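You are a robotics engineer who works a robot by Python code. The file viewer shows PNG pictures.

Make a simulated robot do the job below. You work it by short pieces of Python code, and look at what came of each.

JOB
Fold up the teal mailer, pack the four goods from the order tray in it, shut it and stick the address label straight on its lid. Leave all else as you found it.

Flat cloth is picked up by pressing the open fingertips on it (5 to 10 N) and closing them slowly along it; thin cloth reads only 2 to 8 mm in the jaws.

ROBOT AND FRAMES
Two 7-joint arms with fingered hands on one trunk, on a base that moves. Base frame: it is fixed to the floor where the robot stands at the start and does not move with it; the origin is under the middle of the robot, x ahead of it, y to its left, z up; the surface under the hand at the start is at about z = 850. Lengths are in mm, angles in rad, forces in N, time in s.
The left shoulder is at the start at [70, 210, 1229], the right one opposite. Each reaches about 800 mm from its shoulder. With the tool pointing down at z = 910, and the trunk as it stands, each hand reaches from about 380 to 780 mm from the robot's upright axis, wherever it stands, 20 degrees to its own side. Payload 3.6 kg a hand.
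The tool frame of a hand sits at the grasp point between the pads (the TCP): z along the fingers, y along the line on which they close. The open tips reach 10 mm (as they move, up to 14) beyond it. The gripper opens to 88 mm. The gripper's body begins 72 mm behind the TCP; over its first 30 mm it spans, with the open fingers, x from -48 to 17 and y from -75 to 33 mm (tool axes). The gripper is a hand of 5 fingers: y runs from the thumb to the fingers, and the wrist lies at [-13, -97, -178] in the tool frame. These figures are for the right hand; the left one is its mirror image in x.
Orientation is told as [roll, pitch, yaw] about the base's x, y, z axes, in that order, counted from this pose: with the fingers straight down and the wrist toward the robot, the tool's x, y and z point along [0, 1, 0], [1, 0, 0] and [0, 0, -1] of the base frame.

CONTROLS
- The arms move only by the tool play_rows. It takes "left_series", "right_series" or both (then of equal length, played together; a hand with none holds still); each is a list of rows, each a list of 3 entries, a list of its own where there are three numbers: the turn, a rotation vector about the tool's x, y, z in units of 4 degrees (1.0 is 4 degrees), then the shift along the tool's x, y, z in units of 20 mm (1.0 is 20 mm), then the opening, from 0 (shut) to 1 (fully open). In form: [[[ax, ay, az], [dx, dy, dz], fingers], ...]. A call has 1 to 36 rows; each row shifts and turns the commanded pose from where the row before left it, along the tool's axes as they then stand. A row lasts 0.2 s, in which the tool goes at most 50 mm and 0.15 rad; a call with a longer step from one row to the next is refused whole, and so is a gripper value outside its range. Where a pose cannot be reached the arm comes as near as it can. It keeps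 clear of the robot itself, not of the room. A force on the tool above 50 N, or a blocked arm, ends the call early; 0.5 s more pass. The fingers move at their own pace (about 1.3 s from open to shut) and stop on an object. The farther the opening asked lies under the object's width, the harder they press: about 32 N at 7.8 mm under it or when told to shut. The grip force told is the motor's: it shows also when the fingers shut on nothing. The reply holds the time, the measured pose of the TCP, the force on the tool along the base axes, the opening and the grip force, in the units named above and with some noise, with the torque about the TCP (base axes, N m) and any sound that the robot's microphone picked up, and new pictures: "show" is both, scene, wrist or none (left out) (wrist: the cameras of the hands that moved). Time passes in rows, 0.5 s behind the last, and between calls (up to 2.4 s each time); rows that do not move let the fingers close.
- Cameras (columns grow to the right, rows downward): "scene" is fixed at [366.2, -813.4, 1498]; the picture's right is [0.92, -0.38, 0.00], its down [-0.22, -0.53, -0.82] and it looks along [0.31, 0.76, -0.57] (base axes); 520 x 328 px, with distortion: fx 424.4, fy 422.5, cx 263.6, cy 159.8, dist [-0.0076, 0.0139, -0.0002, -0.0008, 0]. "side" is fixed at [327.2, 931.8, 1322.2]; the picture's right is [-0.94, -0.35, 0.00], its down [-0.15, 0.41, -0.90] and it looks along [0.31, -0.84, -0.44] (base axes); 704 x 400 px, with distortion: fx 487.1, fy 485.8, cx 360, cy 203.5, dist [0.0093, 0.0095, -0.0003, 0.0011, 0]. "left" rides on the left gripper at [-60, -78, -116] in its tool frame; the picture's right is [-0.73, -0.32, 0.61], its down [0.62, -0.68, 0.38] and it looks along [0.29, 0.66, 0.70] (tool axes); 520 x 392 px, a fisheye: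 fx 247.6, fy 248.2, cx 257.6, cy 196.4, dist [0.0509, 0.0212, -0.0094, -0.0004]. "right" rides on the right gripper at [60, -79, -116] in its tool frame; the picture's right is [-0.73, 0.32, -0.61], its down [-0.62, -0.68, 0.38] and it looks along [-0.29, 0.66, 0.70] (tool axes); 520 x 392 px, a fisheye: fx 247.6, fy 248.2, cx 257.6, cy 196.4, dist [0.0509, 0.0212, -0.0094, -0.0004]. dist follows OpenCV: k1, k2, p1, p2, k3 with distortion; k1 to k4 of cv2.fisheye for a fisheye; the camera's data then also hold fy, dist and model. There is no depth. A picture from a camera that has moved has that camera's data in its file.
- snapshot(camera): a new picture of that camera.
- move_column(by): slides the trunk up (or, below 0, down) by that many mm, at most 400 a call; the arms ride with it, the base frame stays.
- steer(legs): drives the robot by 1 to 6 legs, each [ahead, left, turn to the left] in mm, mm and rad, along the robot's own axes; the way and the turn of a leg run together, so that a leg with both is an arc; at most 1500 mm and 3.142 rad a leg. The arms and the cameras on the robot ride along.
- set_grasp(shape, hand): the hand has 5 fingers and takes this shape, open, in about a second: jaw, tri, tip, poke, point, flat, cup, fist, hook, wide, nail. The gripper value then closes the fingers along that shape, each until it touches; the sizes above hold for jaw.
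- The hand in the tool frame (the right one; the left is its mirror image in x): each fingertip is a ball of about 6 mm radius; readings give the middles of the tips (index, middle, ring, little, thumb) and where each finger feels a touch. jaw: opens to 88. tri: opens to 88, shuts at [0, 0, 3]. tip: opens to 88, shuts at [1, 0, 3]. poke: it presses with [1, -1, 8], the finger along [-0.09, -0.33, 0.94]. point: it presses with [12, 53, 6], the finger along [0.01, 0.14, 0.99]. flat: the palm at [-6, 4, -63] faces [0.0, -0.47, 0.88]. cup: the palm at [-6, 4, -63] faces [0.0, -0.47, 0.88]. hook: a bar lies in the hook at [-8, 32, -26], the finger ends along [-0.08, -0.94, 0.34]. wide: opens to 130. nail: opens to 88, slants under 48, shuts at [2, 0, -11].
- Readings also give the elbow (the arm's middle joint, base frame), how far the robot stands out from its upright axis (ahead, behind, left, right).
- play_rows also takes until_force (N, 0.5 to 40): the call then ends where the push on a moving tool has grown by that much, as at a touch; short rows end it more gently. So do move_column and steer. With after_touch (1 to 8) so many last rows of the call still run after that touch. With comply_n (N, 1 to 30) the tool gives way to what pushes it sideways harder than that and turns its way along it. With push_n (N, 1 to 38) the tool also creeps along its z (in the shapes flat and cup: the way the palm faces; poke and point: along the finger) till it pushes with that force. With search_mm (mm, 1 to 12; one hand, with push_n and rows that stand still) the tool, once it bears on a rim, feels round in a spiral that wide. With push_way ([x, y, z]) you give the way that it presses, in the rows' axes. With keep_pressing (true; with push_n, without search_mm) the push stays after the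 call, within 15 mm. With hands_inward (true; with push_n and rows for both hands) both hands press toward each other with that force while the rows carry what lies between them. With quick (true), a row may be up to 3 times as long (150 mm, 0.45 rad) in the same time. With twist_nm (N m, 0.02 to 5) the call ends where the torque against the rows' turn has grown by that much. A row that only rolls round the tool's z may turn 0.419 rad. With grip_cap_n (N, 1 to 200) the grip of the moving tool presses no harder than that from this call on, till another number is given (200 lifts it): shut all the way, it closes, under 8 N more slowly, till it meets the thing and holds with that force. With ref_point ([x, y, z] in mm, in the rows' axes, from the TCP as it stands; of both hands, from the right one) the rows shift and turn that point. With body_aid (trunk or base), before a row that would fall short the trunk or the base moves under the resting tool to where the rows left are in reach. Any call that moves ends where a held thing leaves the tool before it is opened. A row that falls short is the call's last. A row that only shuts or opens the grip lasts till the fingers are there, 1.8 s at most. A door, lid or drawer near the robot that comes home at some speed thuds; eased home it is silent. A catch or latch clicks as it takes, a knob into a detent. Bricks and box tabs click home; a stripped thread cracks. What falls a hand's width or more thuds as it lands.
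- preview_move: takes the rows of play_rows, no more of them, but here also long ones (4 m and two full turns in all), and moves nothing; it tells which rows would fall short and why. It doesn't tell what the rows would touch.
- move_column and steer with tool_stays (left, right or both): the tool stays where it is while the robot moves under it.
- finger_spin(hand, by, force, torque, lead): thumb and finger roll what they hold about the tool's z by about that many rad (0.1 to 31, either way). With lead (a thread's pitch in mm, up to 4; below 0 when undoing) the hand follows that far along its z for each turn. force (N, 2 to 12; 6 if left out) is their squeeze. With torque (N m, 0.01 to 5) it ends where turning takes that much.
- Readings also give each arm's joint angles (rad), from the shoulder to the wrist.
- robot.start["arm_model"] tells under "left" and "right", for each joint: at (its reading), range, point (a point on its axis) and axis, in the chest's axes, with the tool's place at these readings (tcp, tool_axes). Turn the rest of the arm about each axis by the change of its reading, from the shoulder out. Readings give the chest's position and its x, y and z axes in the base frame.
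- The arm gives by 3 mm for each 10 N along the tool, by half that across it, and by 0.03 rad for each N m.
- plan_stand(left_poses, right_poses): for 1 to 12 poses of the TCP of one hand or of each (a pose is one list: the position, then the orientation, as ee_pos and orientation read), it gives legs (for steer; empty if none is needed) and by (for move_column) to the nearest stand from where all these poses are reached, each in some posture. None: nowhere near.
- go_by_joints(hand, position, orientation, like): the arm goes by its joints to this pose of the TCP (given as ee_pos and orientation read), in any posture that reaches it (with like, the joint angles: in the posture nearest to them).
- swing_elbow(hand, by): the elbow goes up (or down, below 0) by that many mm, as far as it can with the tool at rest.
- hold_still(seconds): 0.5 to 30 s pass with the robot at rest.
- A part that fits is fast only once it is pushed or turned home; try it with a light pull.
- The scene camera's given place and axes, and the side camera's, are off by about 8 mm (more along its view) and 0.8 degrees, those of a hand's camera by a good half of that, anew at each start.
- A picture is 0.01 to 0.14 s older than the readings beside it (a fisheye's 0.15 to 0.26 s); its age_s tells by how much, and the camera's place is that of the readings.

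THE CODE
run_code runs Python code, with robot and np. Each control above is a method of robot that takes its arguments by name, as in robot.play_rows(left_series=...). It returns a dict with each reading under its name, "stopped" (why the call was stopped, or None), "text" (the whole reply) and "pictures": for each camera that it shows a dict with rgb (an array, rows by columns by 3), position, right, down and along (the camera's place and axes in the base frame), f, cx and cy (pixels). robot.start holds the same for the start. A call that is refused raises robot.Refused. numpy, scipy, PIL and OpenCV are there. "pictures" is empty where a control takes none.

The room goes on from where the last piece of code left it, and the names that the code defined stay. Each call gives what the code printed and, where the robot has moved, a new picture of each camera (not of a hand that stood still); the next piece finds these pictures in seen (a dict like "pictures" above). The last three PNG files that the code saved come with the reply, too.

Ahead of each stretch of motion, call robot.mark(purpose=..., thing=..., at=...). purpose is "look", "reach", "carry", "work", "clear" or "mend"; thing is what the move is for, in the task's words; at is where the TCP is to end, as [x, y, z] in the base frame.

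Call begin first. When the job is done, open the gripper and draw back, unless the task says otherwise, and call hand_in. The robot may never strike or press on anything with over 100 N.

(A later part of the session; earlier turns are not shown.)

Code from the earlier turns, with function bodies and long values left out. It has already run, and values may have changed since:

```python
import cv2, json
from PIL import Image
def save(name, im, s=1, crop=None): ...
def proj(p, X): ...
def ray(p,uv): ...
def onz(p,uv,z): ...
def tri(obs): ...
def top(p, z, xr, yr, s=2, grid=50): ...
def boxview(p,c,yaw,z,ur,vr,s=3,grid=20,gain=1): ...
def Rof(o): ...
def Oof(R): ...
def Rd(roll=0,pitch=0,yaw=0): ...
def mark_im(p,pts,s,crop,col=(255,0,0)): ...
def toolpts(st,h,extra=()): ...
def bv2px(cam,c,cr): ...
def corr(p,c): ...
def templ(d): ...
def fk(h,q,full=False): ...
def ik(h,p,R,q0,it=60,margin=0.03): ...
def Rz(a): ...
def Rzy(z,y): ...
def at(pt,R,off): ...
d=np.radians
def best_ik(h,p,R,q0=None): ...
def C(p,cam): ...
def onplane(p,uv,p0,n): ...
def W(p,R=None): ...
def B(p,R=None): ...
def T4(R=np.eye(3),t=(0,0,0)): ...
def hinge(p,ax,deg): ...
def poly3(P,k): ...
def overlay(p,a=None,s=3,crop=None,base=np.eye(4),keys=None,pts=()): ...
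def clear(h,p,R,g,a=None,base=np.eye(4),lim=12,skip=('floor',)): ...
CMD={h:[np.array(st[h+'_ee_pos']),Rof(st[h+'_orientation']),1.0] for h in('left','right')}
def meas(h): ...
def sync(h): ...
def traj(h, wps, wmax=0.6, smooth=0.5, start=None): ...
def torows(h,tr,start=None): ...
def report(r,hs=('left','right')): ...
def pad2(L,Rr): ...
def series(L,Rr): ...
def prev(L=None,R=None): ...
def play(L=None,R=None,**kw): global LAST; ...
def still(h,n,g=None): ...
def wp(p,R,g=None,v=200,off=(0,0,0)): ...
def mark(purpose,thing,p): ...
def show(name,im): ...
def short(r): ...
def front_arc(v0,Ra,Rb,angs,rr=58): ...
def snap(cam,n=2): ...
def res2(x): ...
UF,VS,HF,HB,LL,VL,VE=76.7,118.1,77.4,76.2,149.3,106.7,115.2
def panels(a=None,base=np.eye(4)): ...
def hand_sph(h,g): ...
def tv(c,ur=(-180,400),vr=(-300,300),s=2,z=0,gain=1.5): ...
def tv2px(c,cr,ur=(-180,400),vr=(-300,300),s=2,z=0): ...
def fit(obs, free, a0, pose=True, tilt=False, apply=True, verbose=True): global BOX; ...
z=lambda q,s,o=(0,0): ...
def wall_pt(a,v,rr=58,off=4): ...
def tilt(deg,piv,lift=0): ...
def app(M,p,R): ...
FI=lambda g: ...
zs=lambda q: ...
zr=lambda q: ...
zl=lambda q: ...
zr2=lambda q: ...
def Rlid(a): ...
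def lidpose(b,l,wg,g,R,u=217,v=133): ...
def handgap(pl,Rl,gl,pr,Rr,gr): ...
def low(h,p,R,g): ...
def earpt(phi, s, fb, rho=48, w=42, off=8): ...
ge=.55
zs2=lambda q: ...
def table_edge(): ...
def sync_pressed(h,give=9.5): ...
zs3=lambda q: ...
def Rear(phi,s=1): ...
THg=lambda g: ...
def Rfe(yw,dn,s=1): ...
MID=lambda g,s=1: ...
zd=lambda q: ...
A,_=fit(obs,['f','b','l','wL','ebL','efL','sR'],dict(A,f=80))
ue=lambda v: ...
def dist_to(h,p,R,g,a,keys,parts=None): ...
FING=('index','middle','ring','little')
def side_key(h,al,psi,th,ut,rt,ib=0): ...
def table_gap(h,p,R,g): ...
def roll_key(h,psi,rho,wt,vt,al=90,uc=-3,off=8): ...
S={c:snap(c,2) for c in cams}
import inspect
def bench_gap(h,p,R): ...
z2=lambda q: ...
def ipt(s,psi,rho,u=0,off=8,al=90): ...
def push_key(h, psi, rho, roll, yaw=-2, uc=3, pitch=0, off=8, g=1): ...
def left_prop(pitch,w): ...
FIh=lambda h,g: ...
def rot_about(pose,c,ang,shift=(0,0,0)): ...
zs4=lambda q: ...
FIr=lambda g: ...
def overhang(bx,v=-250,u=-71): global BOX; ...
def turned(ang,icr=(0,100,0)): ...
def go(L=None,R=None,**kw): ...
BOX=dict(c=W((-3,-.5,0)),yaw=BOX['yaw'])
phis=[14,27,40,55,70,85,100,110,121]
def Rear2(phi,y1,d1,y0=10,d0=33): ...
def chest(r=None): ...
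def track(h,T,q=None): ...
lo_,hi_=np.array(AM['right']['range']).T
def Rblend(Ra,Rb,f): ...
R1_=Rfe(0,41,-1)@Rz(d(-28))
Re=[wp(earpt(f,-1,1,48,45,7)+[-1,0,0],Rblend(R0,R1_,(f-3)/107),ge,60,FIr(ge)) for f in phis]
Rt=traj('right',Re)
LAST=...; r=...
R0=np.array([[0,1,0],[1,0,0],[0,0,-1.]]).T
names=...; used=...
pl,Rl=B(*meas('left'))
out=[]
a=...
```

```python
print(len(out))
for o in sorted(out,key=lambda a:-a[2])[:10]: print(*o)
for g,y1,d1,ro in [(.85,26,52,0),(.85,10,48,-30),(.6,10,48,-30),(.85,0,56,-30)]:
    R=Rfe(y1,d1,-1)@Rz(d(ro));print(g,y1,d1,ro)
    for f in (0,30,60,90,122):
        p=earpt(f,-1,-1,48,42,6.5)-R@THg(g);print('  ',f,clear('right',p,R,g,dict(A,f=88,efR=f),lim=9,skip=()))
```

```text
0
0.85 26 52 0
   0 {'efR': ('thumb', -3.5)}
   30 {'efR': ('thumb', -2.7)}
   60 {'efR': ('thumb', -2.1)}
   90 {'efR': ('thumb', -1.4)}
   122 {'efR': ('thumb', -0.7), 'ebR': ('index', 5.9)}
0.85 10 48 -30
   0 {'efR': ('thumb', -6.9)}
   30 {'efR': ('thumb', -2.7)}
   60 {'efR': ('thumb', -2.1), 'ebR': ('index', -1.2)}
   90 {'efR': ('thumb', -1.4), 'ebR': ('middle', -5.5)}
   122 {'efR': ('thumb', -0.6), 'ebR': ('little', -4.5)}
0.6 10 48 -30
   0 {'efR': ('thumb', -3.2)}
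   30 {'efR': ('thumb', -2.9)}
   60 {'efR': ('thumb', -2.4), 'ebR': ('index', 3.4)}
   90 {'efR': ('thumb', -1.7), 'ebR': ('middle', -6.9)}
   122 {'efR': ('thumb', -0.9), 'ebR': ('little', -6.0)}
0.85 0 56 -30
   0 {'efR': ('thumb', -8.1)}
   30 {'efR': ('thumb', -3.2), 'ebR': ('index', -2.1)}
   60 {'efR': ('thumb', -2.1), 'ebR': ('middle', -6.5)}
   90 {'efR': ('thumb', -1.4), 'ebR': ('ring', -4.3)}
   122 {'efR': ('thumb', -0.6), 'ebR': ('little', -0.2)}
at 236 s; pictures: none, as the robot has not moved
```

```python
def pdist(h,p,R,g,a,k):
    Sx,lab=hand_sph(h,g);X=Sx[:,:3]@R.T+p;M,pl_=panels(a)[k];Y=(X-M[:3,3])@M[:3,:3];cnt=np.array(pl_,np.float32)
    d2=np.array([max(0,-cv2.pointPolygonTest(cnt,(float(y[0]),float(y[1])),True)) for y in Y]);D=np.hypot(d2,Y[:,2]+1)-Sx[:,3]-1;i=D.argmin();return D[i],lab[i],X[i],Sx[i]
def ear_key(f,R,g,rho=48,w=42,fw=88):
    a=dict(A,f=fw,efR=f);off=45.
    for it in range(12):
        p=earpt(f,-1,-1,rho,w,off)-R@MID(g,-1);D,l,X,s_=pdist('right',p,R,g,a,'efR')
        if D<.3: break
        off-=D
    return p,off,l,X,a
for f in (0,122):
    out=[]
    for y1 in (0,15,30,45):
      for d1 in (25,38,50):
        for ro in (-90,-65,-40):
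            R=Rfe(y1,d1,-1)@Rz(d(ro));g=.16
            p,off,l,X,a=ear_key(f,R,g)
            c1=clear('right',p,R,g,a,lim=30,skip=('efR',));worst=min([99]+[v[1] for v in c1.values()])
            t_=track('right',[(*W(p,R),g)]);q=t_[0][0];m=np.minimum(q-lo_,hi_-q).min()
            out.append((round(m,2),worst,y1,d1,ro,round(off),l,X.round(),q.round(2)))
    print(f)
    for o in sorted([o for o in out if o[1]>6 and o[0]>.25],key=lambda a:a[5])[:14]: print(' ',*o)
```

```text
0
  0.3 23.8 30 25 -40 14 ring [ -87. -191.   48.] [ 0.61  1.21 -1.92  2.11  1.49  1.11  0.  ]
  0.31 99 45 38 -65 14 ring [ -86. -176.   39.] [ 0.63  1.23 -1.94  2.21  1.63  1.09 -0.55]
  0.39 99 45 38 -90 21 little [ -86. -189.   52.] [ 0.7   1.29 -1.96  2.12  1.28  0.92 -0.57]
  0.46 24.0 15 25 -40 22 ring [ -87. -189.   48.] [ 0.75  1.27 -2.    2.02  1.18  0.95  0.33]
  0.27 99 30 25 -65 22 little [ -85. -190.   39.] [ 0.66  1.2  -1.97  1.95  1.16  1.15 -0.07]
  0.38 99 30 38 -65 22 little [ -85. -191.   43.] [ 0.73  1.32 -1.96  2.13  1.31  0.86 -0.23]
  0.33 29.8 15 38 -40 25 ring [ -88. -190.   58.] [ 0.79  1.38 -1.96  2.19  1.38  0.69  0.07]
  0.26 99 30 25 -90 27 little [ -86. -187.   49.] [ 0.75  1.19 -2.01  1.84  0.86  1.16 -0.16]
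  0.5 99 30 38 -90 28 little [ -87. -185.   52.] [ 0.86  1.32 -2.03  2.02  0.9   0.84 -0.17]
  0.3 99 15 25 -65 29 little [ -86. -186.   39.] [ 0.83  1.21 -2.08  1.85  0.88  1.11  0.24]
  0.48 99 15 38 -65 29 little [ -86. -186.   43.] [ 0.93  1.33 -2.08  2.03  0.91  0.79  0.19]
  0.35 99 30 50 -90 29 little [ -87. -184.   54.] [ 0.95  1.41 -2.03  2.17  0.98  0.52 -0.21]
  0.34 99 15 50 -65 30 little [ -87. -190.   55.] [ 1.01  1.42 -2.07  2.18  1.    0.48  0.08]
  0.29 99 0 50 -40 32 ring [ -86. -184.   68.] [ 1.1   1.45 -2.09  2.22  1.04  0.32  0.35]
122
  0.51 10.0 0 25 -40 17 thumb [ -53. -109.   33.] [ 1.03  1.04 -2.06  1.79  1.01  0.81  0.7 ]
  0.53 8.6 0 38 -40 17 index [-36. -98.  51.] [ 1.11  1.12 -2.03  1.94  1.1   0.5   0.54]
  0.45 6.8 0 50 -40 19 index [-35. -98.  49.] [ 1.07  1.18 -1.89  2.06  1.44  0.2   0.13]
  0.6 10.8 15 38 -65 19 index [-38. -99.  47.] [ 0.99  1.11 -1.97  1.91  1.08  0.66  0.18]
  0.48 10.6 15 50 -65 19 index [-37. -99.  46.] [ 1.03  1.17 -1.9   2.04  1.28  0.35 -0.03]
  0.61 11.7 30 38 -90 19 index [ -38. -100.   42.] [ 0.93  1.1  -1.92  1.9   1.06  0.7  -0.17]
  0.48 9.6 30 50 -90 19 index [ -38. -100.   42.] [ 0.99  1.17 -1.87  2.04  1.23  0.38 -0.29]
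  0.48 10.7 30 38 -65 20 index [-35. -97.  47.] [ 0.8   1.11 -1.84  2.04  1.56  0.73 -0.33]
  0.35 11.3 30 50 -65 20 index [-34. -97.  46.] [ 0.94  1.15 -1.89  2.17  1.99  0.58 -0.72]
  0.32 10.9 15 50 -40 21 thumb [ -52. -109.   36.] [ 1.06  1.16 -1.96  2.19  2.24  0.51 -0.62]
  0.42 10.7 30 25 -65 21 thumb [ -46. -105.   24.] [ 0.73  1.02 -1.85  1.87  1.31  0.99 -0.09]
  0.37 8.1 45 25 -90 21 index [-35. -98.  42.] [ 0.7   0.99 -1.84  1.85  1.28  1.05 -0.49]
  0.49 12.0 45 38 -90 21 index [-35. -98.  42.] [ 0.79  1.09 -1.85  2.03  1.52  0.79 -0.66]
  0.35 14.5 45 50 -90 21 index [-35. -98.  42.] [ 0.93  1.14 -1.91  2.16  1.92  0.61 -0.96]
at 236 s; pictures: none, as the robot has not moved
```

```python
gs=.16;Rs_=Rfe(45,38,-1)@Rz(d(-68));Re_=Rfe(20,38,-1)@Rz(d(-68))
KE=[]
for f in [4,15,30,45,60,75,90,102,112,123]:
    R=Rblend(Rs_,Re_,(f-20)/90);p,off,l,X,a=ear_key(f,R,gs,fw=88 if f>10 else 85);KE.append((p,R));print(f,p.round(),round(off),l,X.round(),clear('right',p,R,gs,a,lim=12,skip=('efR',)))
pc,Rc=B(CMD['right'][0],CMD['right'][1])
p_s=ear_key(-6,Rs_,gs,fw=83)[0];print(p_s)
Rt=traj('right',[wp(pc+[-6,-32,6],Rc,.45,60),wp((-25,-212,50),Rblend(Rc,Rs_,.3),.25,150),wp((-85,-218,50),Rblend(Rc,Rs_,.75),gs,130),wp((p_s[0]-10,-195,48),Rs_,gs,110),wp(p_s,Rs_,gs,80)])
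for p,R,g in Rt: print(B(p).round(0),clear('right',*B(p,R),g,dict(A,f=83),lim=12,skip=()))
Rt2=traj('right',[wp(p,R,gs,60) for p,R in KE],start=Rt[-1])
prev(None,Rt+Rt2)
```

```text
4 [-104. -160.   37.] 16 ring [ -84. -177.   40.] {}
15 [ -90. -161.   37.] 11 ring [ -70. -178.   40.] {}
30 [ -76. -158.   37.] 9 middle [ -61. -161.   42.] {}
45 [ -65. -154.   37.] 10 index [ -59. -146.   46.] {}
60 [ -57. -149.   37.] 13 index [ -51. -140.   46.] {}
75 [ -49. -142.   37.] 14 index [ -44. -133.   46.] {}
90 [ -44. -133.   37.] 16 index [ -39. -123.   46.] {}
102 [ -41. -124.   37.] 17 index [ -37. -115.   46.] {}
112 [ -40. -117.   37.] 18 index [ -37. -107.   46.] {}
123 [ -41. -108.   37.] 19 index [-37. -98.  46.] {}
[-118.03 -156.77   37.03]
[   6. -117.   34.] {'ebR': ('index', -7.7)}
[   4. -127.   36.] {'ebR': ('index', -6.6)}
[   1. -139.   38.] {'ebR': ('index', 3.1)}
[  -5. -159.   41.] {}
[ -15. -185.   46.] {}
[ -26. -209.   49.] {}
[ -49. -214.   50.] {}
[ -73. -216.   50.] {}
[ -94. -212.   50.] {'efR': ('index', 10.8)}
[-113. -203.   49.] {}
[-125. -192.   47.] {}
[-124. -178.   43.] {}
[-120. -165.   39.] {'efR': ('ring', 10.1)}
[-118. -157.   37.] {'efR': ('little', 7.0)}
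preview 0 25 every row is in reach
right fingertips at the last pose, as now bent (base frame): [[450.0, 134.0, 911.0], [460.0, 125.0, 906.0], [469.0, 114.0, 904.0], [475.0, 100.0, 906.0], [418.0, 110.0, 864.0]]
at 238 s; pictures: scene, side
```

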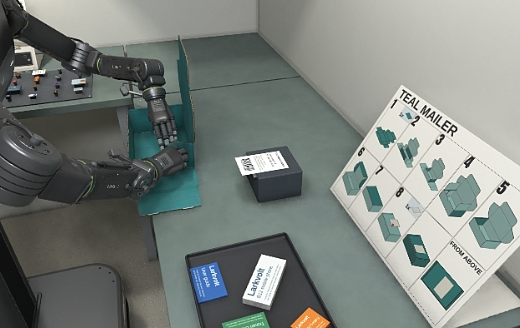

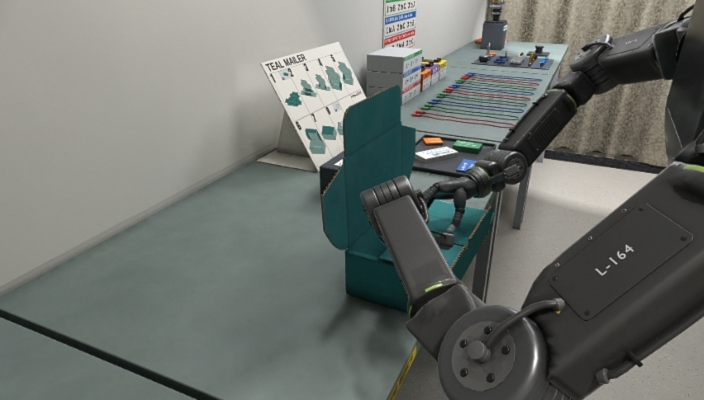

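```python
Rt=traj('right',[wp(pc+[-6,-34,6],Rc,ge,60),wp((-25,-212,52),Rblend(Rc,Rs_,.3),.3,140),wp((-85,-222,50),Rblend(Rc,Rs_,.75),gs,130),wp((p_s[0]-10,-197,48),Rs_,gs,110),wp(p_s,Rs_,gs,80)])
mark('reach','right front ear of the mailer',Rt[-1][0])
r=go(None,Rt)
for c in ['scene','right','left']: S[c]=C(snap(c,2),c)
a=dict(A,f=83)
Image.fromarray(overlay(S['right'],a,2,keys=['floor','ebR','efR','sR','iR'])).save('b.png')
Image.fromarray(overlay(S['left'],a,2,keys=['floor','ebR','sR','iR','efR'])).save('c.png')
Image.fromarray(overlay(S['scene'],a,6,crop=(110,90,260,230),keys=['floor','iR','sR','front','ebR'])).save('a.png')
```

```text
t 241.5 stopped: None
  right B [-118.8 -159.7   35.7] [ 25.8 -46.9  11.7] err [-0.8 -2.9 -1.3] 0.2 F [-0.1  0.3  1. ] w 13.6 gf 0.0 q [ 0.76  1.22 -2.13  2.21  1.58  1.15 -0.57]
  * left_still pressing with 20
  * left_touch [None, [8.5, 53.7, 9.0], None, None, [-3.5, -53.0, 6.4]]
  * stops so far 1
at 242 s; pictures: scene, right, side, b.png, c.png, a.png
```

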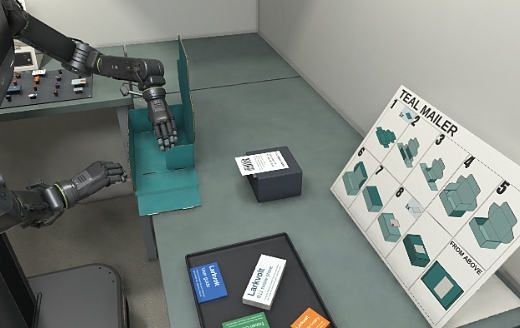

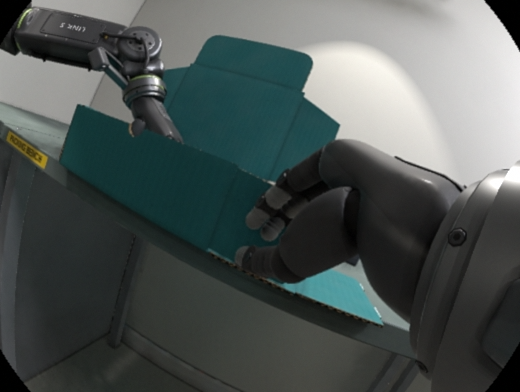

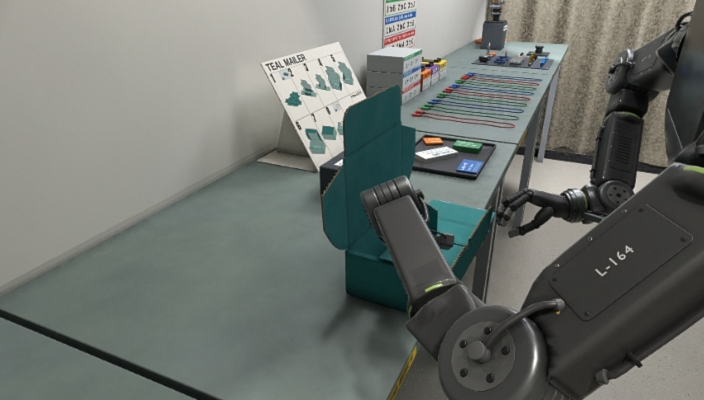

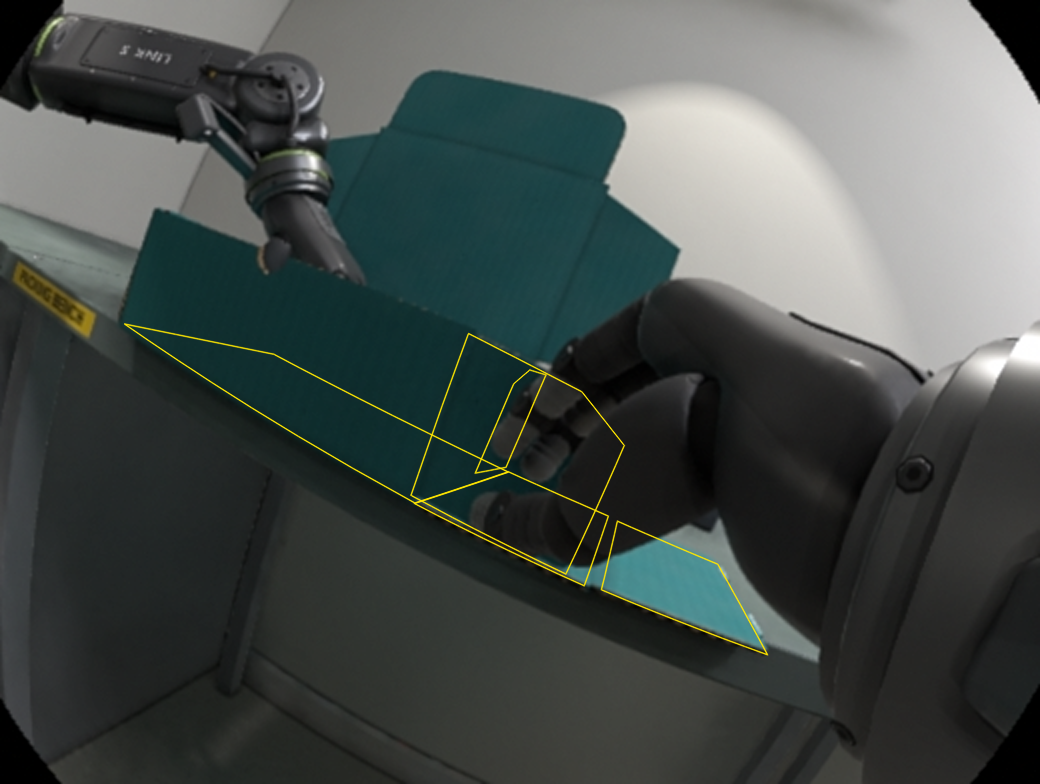

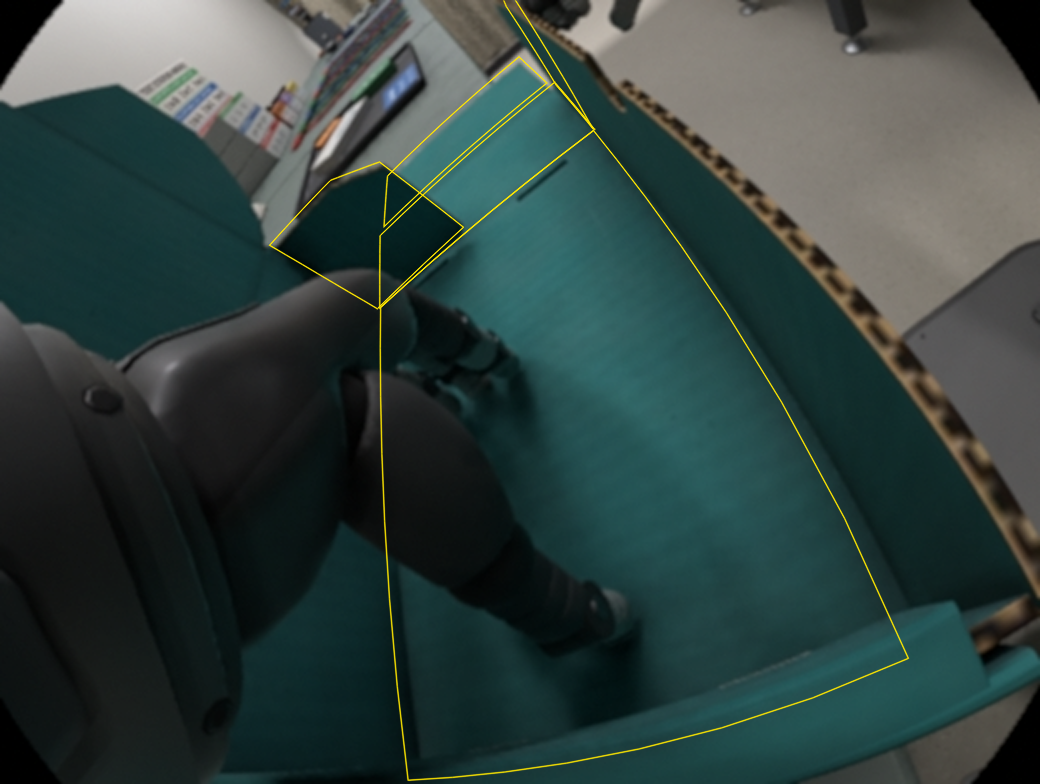

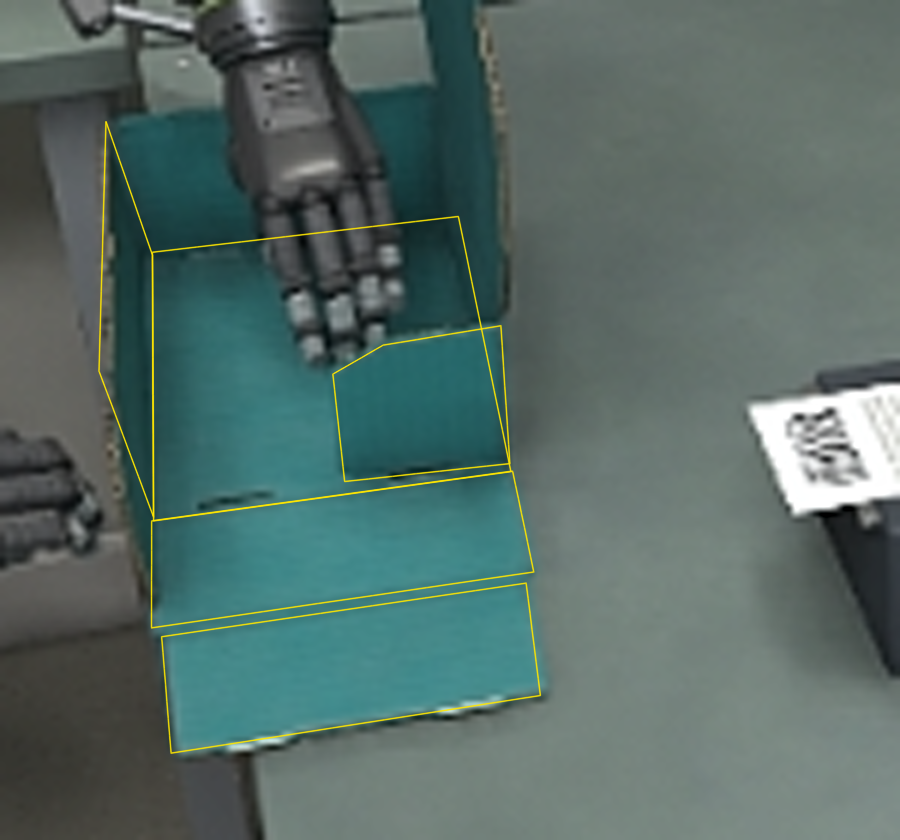

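```python
Rt=traj('right',[wp(p,R,gs,60) for p,R in KE])
mark('work','right front ear of the mailer (fold it in)',Rt[-1][0])
r=go(None,Rt,until_force=9)
if r and r['stopped'] is None:
    r=robot.hold_still(seconds=2.5);LAST=r;print(r['time_s'],np.array(r['right_mean force'])@Rz(BOX['yaw']),r.get('left_touch'),r.get('right_touch'),r['left_force'])
for c in ['scene','right','left']: S[c]=C(snap(c,2),c)
a=dict(A,f=86,efR=121)
Image.fromarray(overlay(S['right'],a,2,keys=['floor','ebR','efR','front'])).save('b.png')
Image.fromarray(overlay(S['left'],a,2,keys=['floor','ebR','sR','iR','efR'])).save('c.png')
```

```text
t 247.6 stopped: None
  right B [ -40.6 -110.6   35.3] [ 25.4 -47.2  36.8] err [ 0.4 -2.7 -1.7] 0.3 F [ 0.3 -1.2  0. ] w 13.0 gf 0.1 q [ 1.05  1.09 -2.09  1.93  1.24  0.74 -0.01]
  * left_still pressing with 20
  * left_touch [None, [7.9, 52.7, 10.1], None, None, [-3.7, -52.3, 5.5]]
  * right_touch [[8.3, 14.0, 10.9], None, None, None, None]
  * stops so far 1
250.1 [ 0.42 -0.79  0.21] [None, [8.6, 53.2, 9.3], None, None, [-3.1, -52.2, 6.9]] [[7.7, 12.7, 10.7], None, None, None, None] [1.1, 3.5, 19.0]
at 251 s; pictures: scene, right, side, b.png, c.png
```

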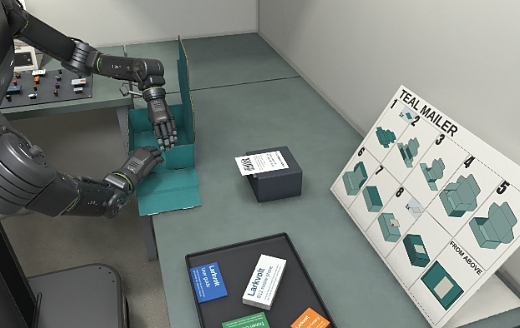

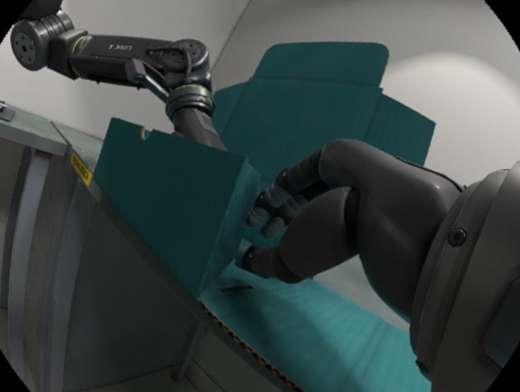

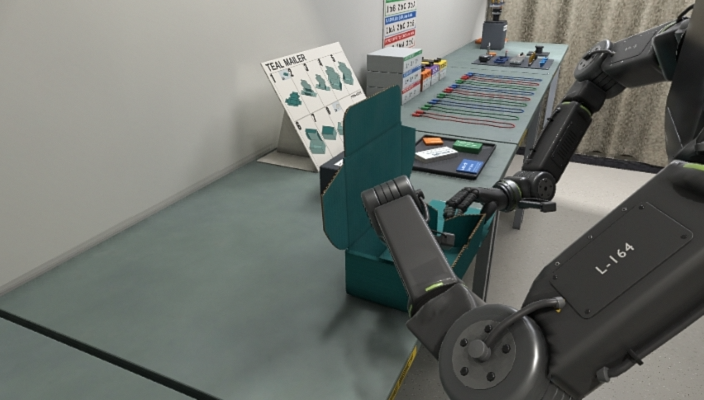

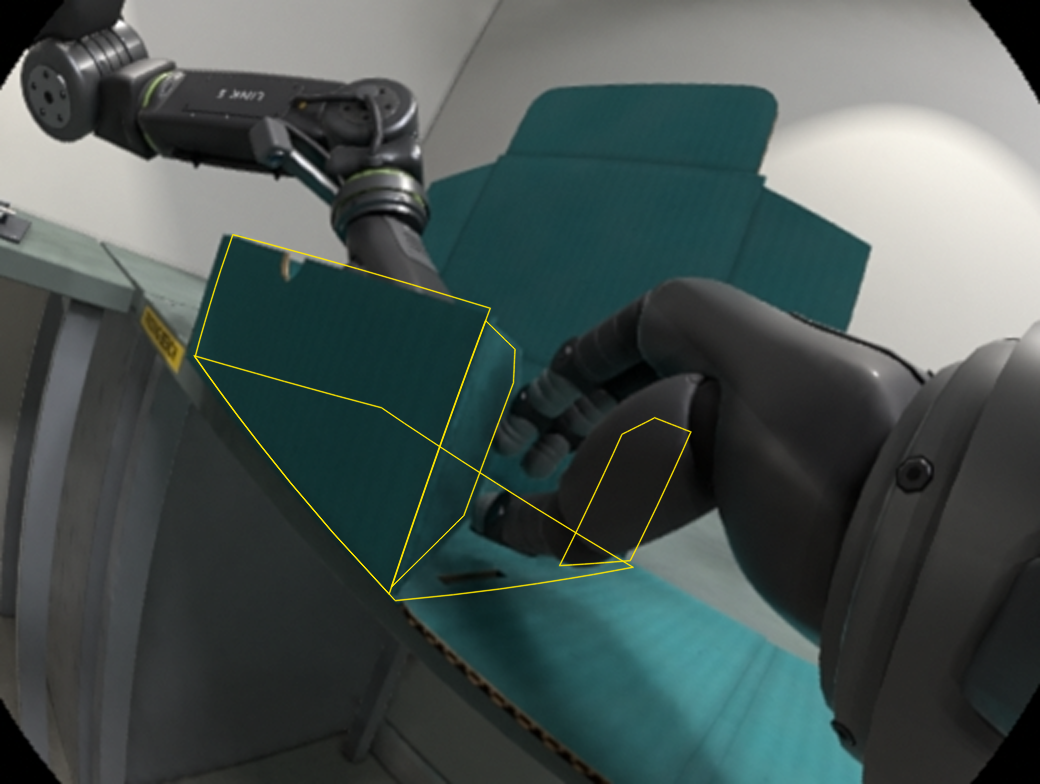

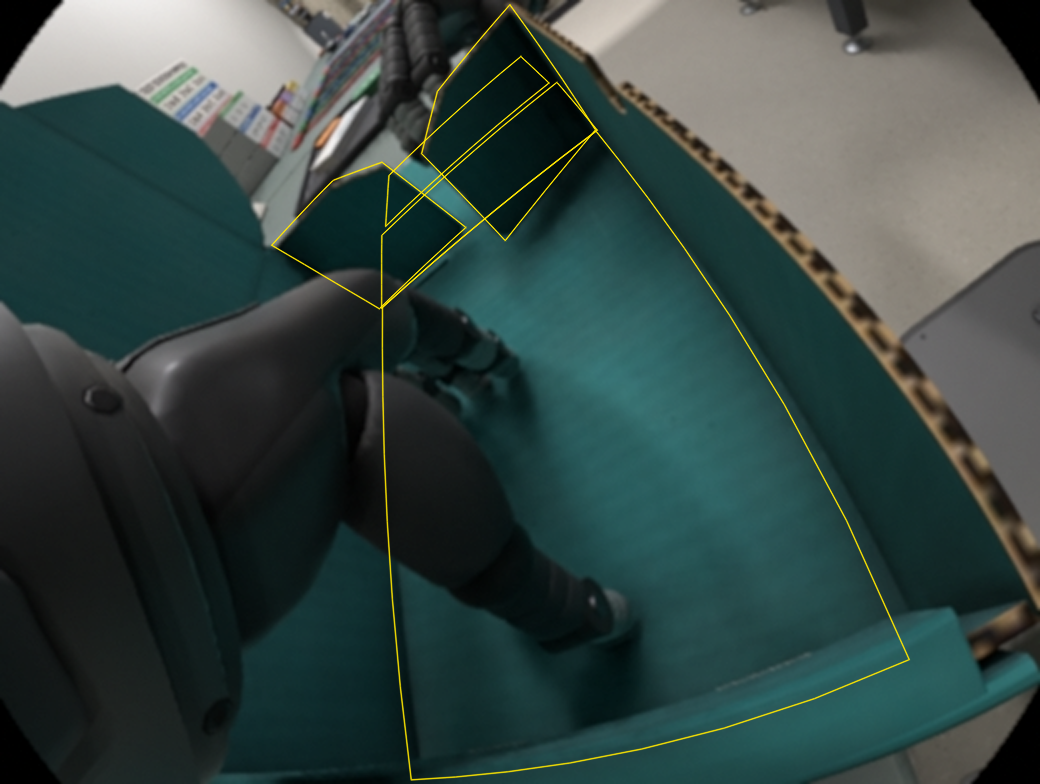

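```python
A.update(efR=89,f=85,sR=0,iR=0);te=table_edge();print(te,ue(-250))
g9=.9
def side_key2(al,psi,th,ut,rt,ib=0,g=g9):
    a={**A,'sR':al,'iR':ib};R=Rd(0,-th,psi);M=panels(a)['iR'][0]
    for off in np.arange(45,-5,-.5):
        tip=M[:3,:3]@np.array([ut,-(VS+rt),-off])+M[:3,3];p=tip-R@MID(g,-1)
        if dist_to('right',p,R,g,a,['iR'],FING)<=0: break
    return p,R,a,off
KSR=[]
for key in [(0,4,66,-59.5,132,0),(8,6,66,-57,132,1),(18,14,63,-49,132,1),(30,24,56,-42,133,1),(42,36,50,-34,134,2),(56,54,47,-23,135,3),(68,72,47,-12,135,4),(80,85,48,-5,135,5),(90,89,48,-3,135,5)]:
    p,R,a,o=side_key2(*key);KSR.append((p,R,a,o));pw,Rw=W(p,R)
    print(key,p.round(),o,table_gap('right',p,R,g9),clear('right',p,R,g9,a,lim=8),'wrist',(pw+Rw@[-13,-97,-178]).round())
def roll_key2(psi,rho,pitch,g=g9,uc=-3):
    a={**A,'sR':90,'iR':psi};R=Rd(0,pitch,90);F=ipt(-1,psi,rho,uc);return F-R@MID(g,-1),R,g,a
KRR=[roll_key2(*k) for k in [(25,52,-54),(48,53,-54),(70,55,-50),(90,58,-42),(108,61,-28),(124,63,-15),(138,65,-5)]]
pl,Rl=B(*meas('left'))
for p,R,g,a in KRR: print(a['iR'],p.round(),'thumb',(p+R@THg(g)).round(),clear('right',p,R,g,a,lim=6),clear('left',pl,Rl,1,a,lim=15),handgap(pl,Rl,1,p,R,g))
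E=W(np.array([[ue(v),v,-2] for v in range(-400,200,50)]))
Image.fromarray(mark_im(S['scene'],E,6,(110,130,260,270))).save('a.png');Image.fromarray(mark_im(S['right'],E,2,(0,0,520,392))).save('b.png')
```

```text
[[ -46.52 -286.09    0.  ]
 [ -62.01   13.51    0.  ]
 [ -77.49  313.11    0.  ]] -48.38985319593108
(0, 4, 66, -59.5, 132, 0) [ -81. -243.  -58.] 17.5 ('middle', 5) {'iR': ('middle', -0.2)} wrist [175.  -7. 779.]
(8, 6, 66, -57, 132, 1) [ -79. -245.  -41.] 20.5 ('middle', 3) {'iR': ('index', -0.1)} wrist [177. -17. 796.]
(18, 14, 63, -49, 132, 1) [ -74. -249.  -22.] 26.0 ('middle', 13) {'iR': ('index', -0.4)} wrist [184. -50. 825.]
(30, 24, 56, -42, 133, 1) [ -71. -251.    6.] 30.0 ('middle', 38) {'iR': ('index', -0.3)} wrist [196. -87. 878.]
(42, 36, 50, -34, 134, 2) [ -65. -246.   40.] 26.0 ('thumb', 34) {'iR': ('index', -0.3)} wrist [ 224. -118.  933.]
(56, 54, 47, -23, 135, 3) [ -50. -225.   75.] 15.0 ('thumb', 41) {'iR': ('index', -0.5)} wrist [ 284. -146.  978.]
(68, 72, 47, -12, 135, 4) [ -31. -205.   92.] 11.5 ('thumb', 54) {'iR': ('index', -0.4)} wrist [ 359. -160.  995.]
(80, 85, 48, -5, 135, 5) [ -17. -177.  101.] 8.5 ('thumb', 63) {'iR': ('index', -0.4)} wrist [ 419. -147. 1001.]
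(90, 89, 48, -3, 135, 5) [ -13. -153.  104.] 7.5 ('thumb', 65) {'iR': ('middle', -0.5)} wrist [ 440. -125. 1004.]
25 [ -12. -131.  100.] thumb [ -12. -156.   62.] {'iR': ('middle', 0.0)} {} ('index', 'middle', 112)
48 [ -12. -110.   90.] thumb [ -12. -136.   53.] {'iR': ('middle', -0.0)} {} ('index', 'middle', 90)
70 [-12. -96.  77.] thumb [ -12. -125.   41.] {'efR': ('thumb', 0.5), 'sR': ('thumb', -1.2), 'iR': ('middle', 0.0)} {} ('index', 'middle', 68)
90 [-12. -91.  62.] thumb [ -12. -124.   31.] {'efR': ('thumb', -0.5), 'sR': ('thumb', -2.2), 'iR': ('middle', 0.0)} {} ('index', 'middle', 48)
108 [-12. -93.  52.] thumb [ -12. -133.   29.] {'iR': ('middle', -0.0)} {} ('index', 'middle', 33)
124 [ -12. -100.   43.] thumb [ -12. -143.   30.] {'iR': ('middle', -0.0)} {} ('index', 'middle', 27)
138 [ -12. -107.   36.] thumb [ -12. -153.   31.] {'iR': ('middle', -0.0)} {} ('index', 'middle', 32)
at 251 s; pictures: a.png, b.png
```

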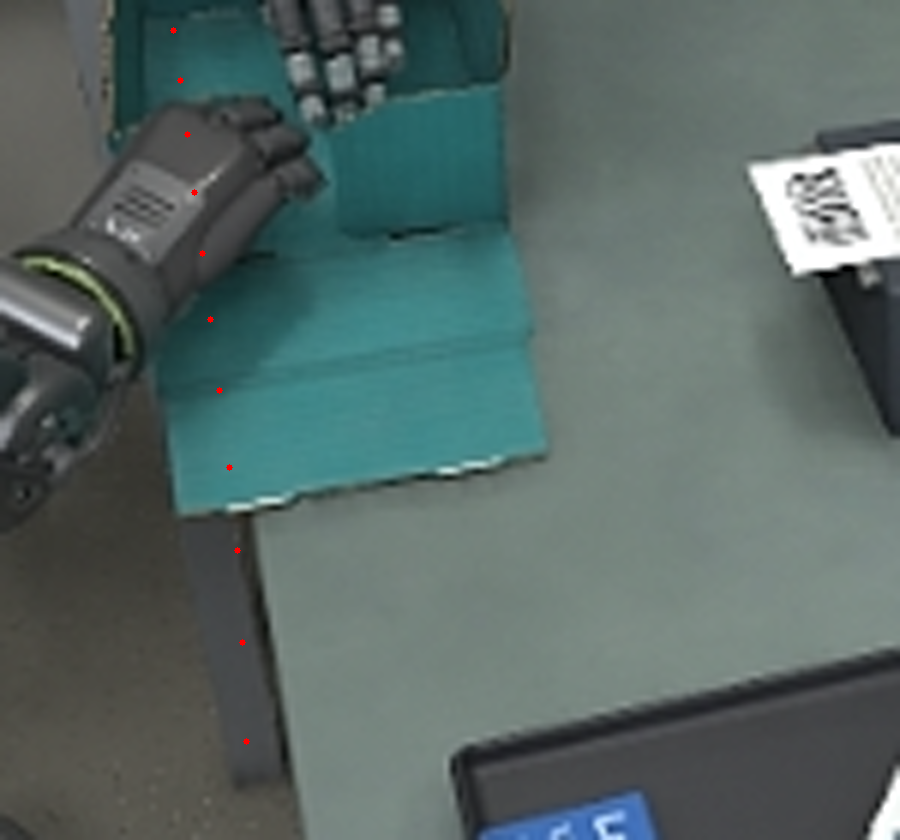

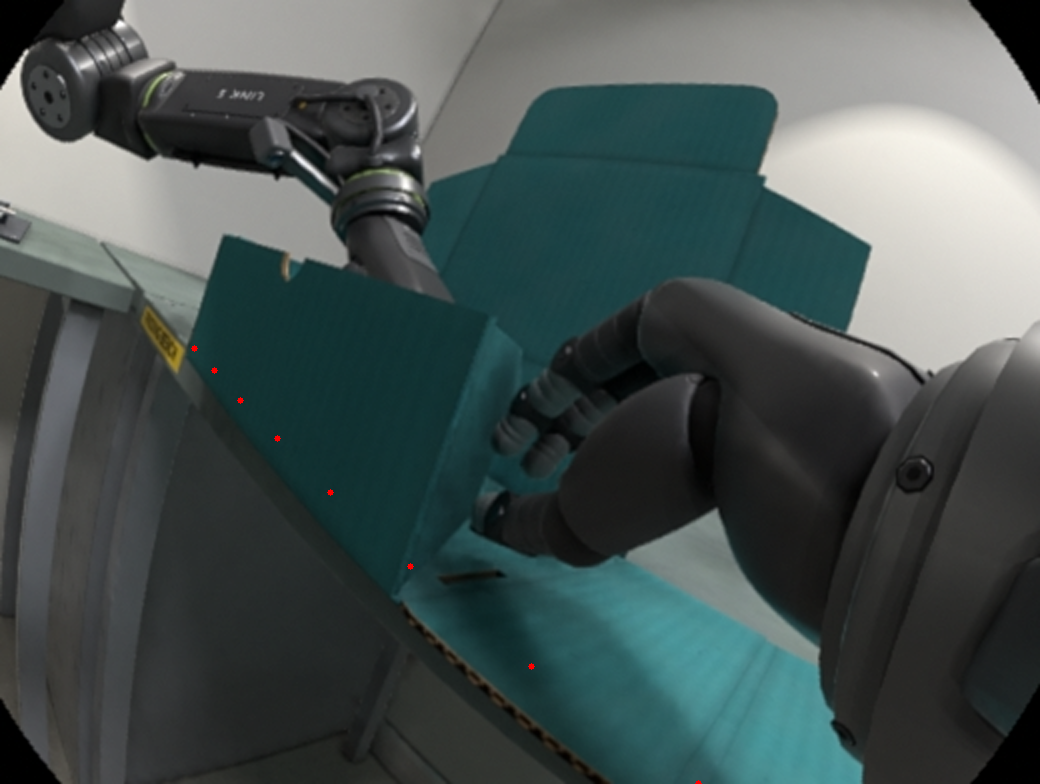

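```python
zz=lambda q:z(q,6,(110,130))
Ew=np.array([onz(S['scene'],zz(q),850.8)[0] for q in [(254,517),(276,650),(303,830)]]+[onz(S['scene'],z(q,6,(110,90)),850.8)[0] for q in [(143,60),(150,105)]]+[onz(S['scene'],(169,326),850.8)[0]])
print(Ew.round(1),B(Ew).round(1));print(W(te))
```

```text
[[ 412.8  -52.6  850.8]
 [ 407.8 -127.6  850.8]
 [ 401.1 -215.4  850.8]
 [ 457.2  578.6  850.8]
 [ 452.9  519.   850.8]
 [ 391.  -352.8  850.8]] [[ -40.  -282.1   -2. ]
 [ -34.8 -357.1   -2. ]
 [ -29.6 -445.    -2. ]
 [ -81.6  349.3   -2. ]
 [ -77.8  289.7   -2. ]
 [ -20.9 -582.5   -2. ]]
[[405.87 -55.66 852.8 ]
 [431.13 243.27 852.8 ]
 [456.39 542.21 852.8 ]]
at 251 s; pictures: none, as the robot has not moved
```

```python
def table_edge(): return B(np.array([[416.5+.0705*y_,y_,850.8] for y_ in(-600,0,600)]))
te=table_edge();print(ue(-250))
KSR=[]
for key in [(0,4,66,-56,132,0),(8,6,66,-54,132,1),(18,14,63,-47,132,1),(30,24,56,-41,133,1),(42,36,50,-34,134,2),(56,54,47,-23,135,3),(68,72,47,-12,135,4),(80,85,48,-5,135,5),(90,89,48,-3,135,5)]:
    p,R,a,o=side_key2(*key);KSR.append((p,R,a,o))
print([table_gap('right',p,R,g9) for p,R,a,o in KSR[:4]])
pc,Rc=B(CMD['right'][0],CMD['right'][1]);p0,K0=KSR[0][:2]
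Rt=traj('right',[wp(pc+[-2,-34,4],Rc,gs,60),wp((-70,-195,46),Rblend(Rc,K0,.3),gs,160),wp((-140,-235,22),Rblend(Rc,K0,.7),.45,190),wp((-150,-243,-45),K0,.8,170),wp((-125,-243,p0[2]-9),K0,g9,130),wp(p0+[0,0,-8],K0,g9,80)])
for p,R,g in Rt: print(B(p).round(0),round(g,2),clear('right',*B(p,R),g,A,lim=12,skip=()),table_gap('right',*B(p,R),g))
R1=traj('right',[wp(p,R,g9,70) for p,R,a,o in KSR],start=Rt[-1])
prev(None,Rt+R1[:36-len(Rt)])
```

```text
-42.1936112325902
[('middle', 8), ('middle', 6), ('middle', 12), ('middle', 38)]
[ -41. -114.   38.] 0.16 {'efR': ('index', -7.5)} ('thumb', 22)
[ -42. -125.   39.] 0.16 {'efR': ('index', -6.1)} ('thumb', 23)
[ -43. -138.   41.] 0.16 {'efR': ('index', 3.9)} ('thumb', 25)
[ -50. -154.   42.] 0.16 {} ('thumb', 27)
[ -59. -174.   44.] 0.16 {} ('thumb', 33)
[ -71. -193.   45.] 0.16 {} ('thumb', 41)
[ -89. -206.   39.] 0.24 {} ('ring', 50)
[-109. -218.   32.] 0.32 {} ('ring', 60)
[-129. -229.   25.] 0.41 {} ('ring', 73)
[-141. -236.    9.] 0.51 {} ('ring', 80)
[-146. -240.  -16.] 0.65 {} ('middle', 79)
[-147. -242.  -41.] 0.78 {} ('middle', 79)
[-134. -243.  -59.] 0.86 {} ('middle', 65)
[-117. -243.  -67.] 0.9 {} ('middle', 47)
[-101. -243.  -68.] 0.9 {} ('middle', 31)
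[ -86. -243.  -68.] 0.9 {'iR': ('middle', 11.0)} ('middle', 17)
[ -78. -243.  -68.] 0.9 {'iR': ('ring', 5.9)} ('middle', 8)
preview 0 36 every row is in reach
right fingertips at the last pose, as now bent (base frame): [[454.0, 81.0, 964.0], [468.0, 80.0, 963.0], [481.0, 75.0, 966.0], [493.0, 67.0, 974.0], [456.0, 63.0, 944.0]]
at 253 s; pictures: scene, side
```

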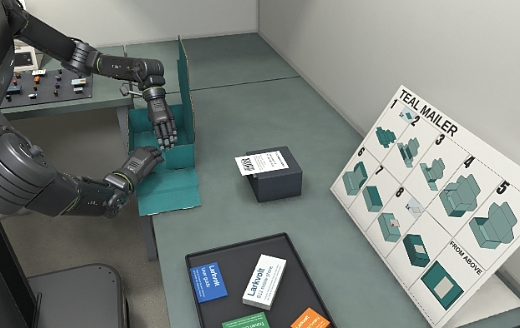

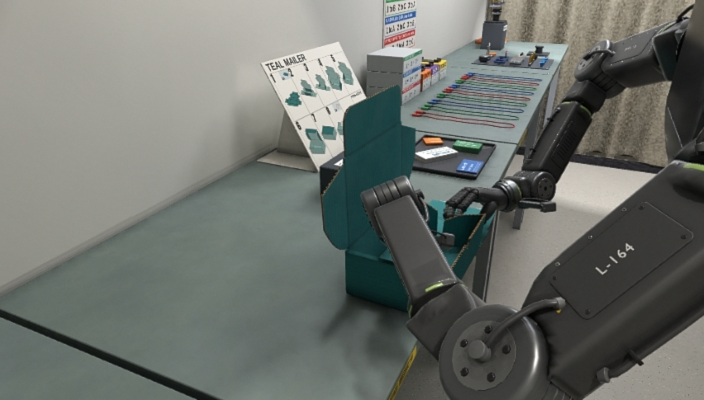

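```python
Rt=traj('right',[wp(pc+[-2,-34,4],Rc,gs,60),wp((-68,-195,46),Rblend(Rc,K0,.3),gs,160),wp((-122,-235,22),Rblend(Rc,K0,.7),.45,190),wp((-130,-243,-42),K0,.8,170),wp((-110,-243,p0[2]-9),K0,g9,130),wp(p0+[0,0,-8],K0,g9,80)])
print([clear('right',*B(p,R),g,A,lim=12,skip=()) for p,R,g in Rt[3:]])
mark('reach','right side wall of the mailer',Rt[-1][0])
r=go(None,Rt)
for c in ['scene','right','left']: S[c]=C(snap(c,2),c)
Image.fromarray(overlay(S['right'],A,2,keys=['sR','iR'])).save('b.png')
Image.fromarray(overlay(S['left'],A,2,keys=['floor','ebR','sR','iR','efR'])).save('c.png')
Image.fromarray(overlay(S['scene'],A,6,crop=(90,110,240,250),keys=['floor','iR','sR','front','ebR','efR'])).save('a.png')
```

```text
[{}, {}, {}, {}, {}, {}, {}, {}, {}, {}, {}, {'iR': ('middle', 11.1)}, {'iR': ('ring', 5.9)}]
t 257.1 stopped: None
  right B [ -78.4 -244.1  -68.7] [  0.6 -65.9   3.7] err [-0.7 -1.5 -1.2] 0.3 F [-0.4  1.  -0.6] w 78.0 gf 0.1 q [-0.31  0.72 -0.81  1.54  1.12  1.22 -0.57]
  * left_still pressing with 20
  * left_touch [None, [7.4, 53.3, 10.0], None, None, [-4.4, -52.7, 7.0]]
  * stops so far 1
at 258 s; pictures: scene, right, side, b.png, c.png, a.png
```

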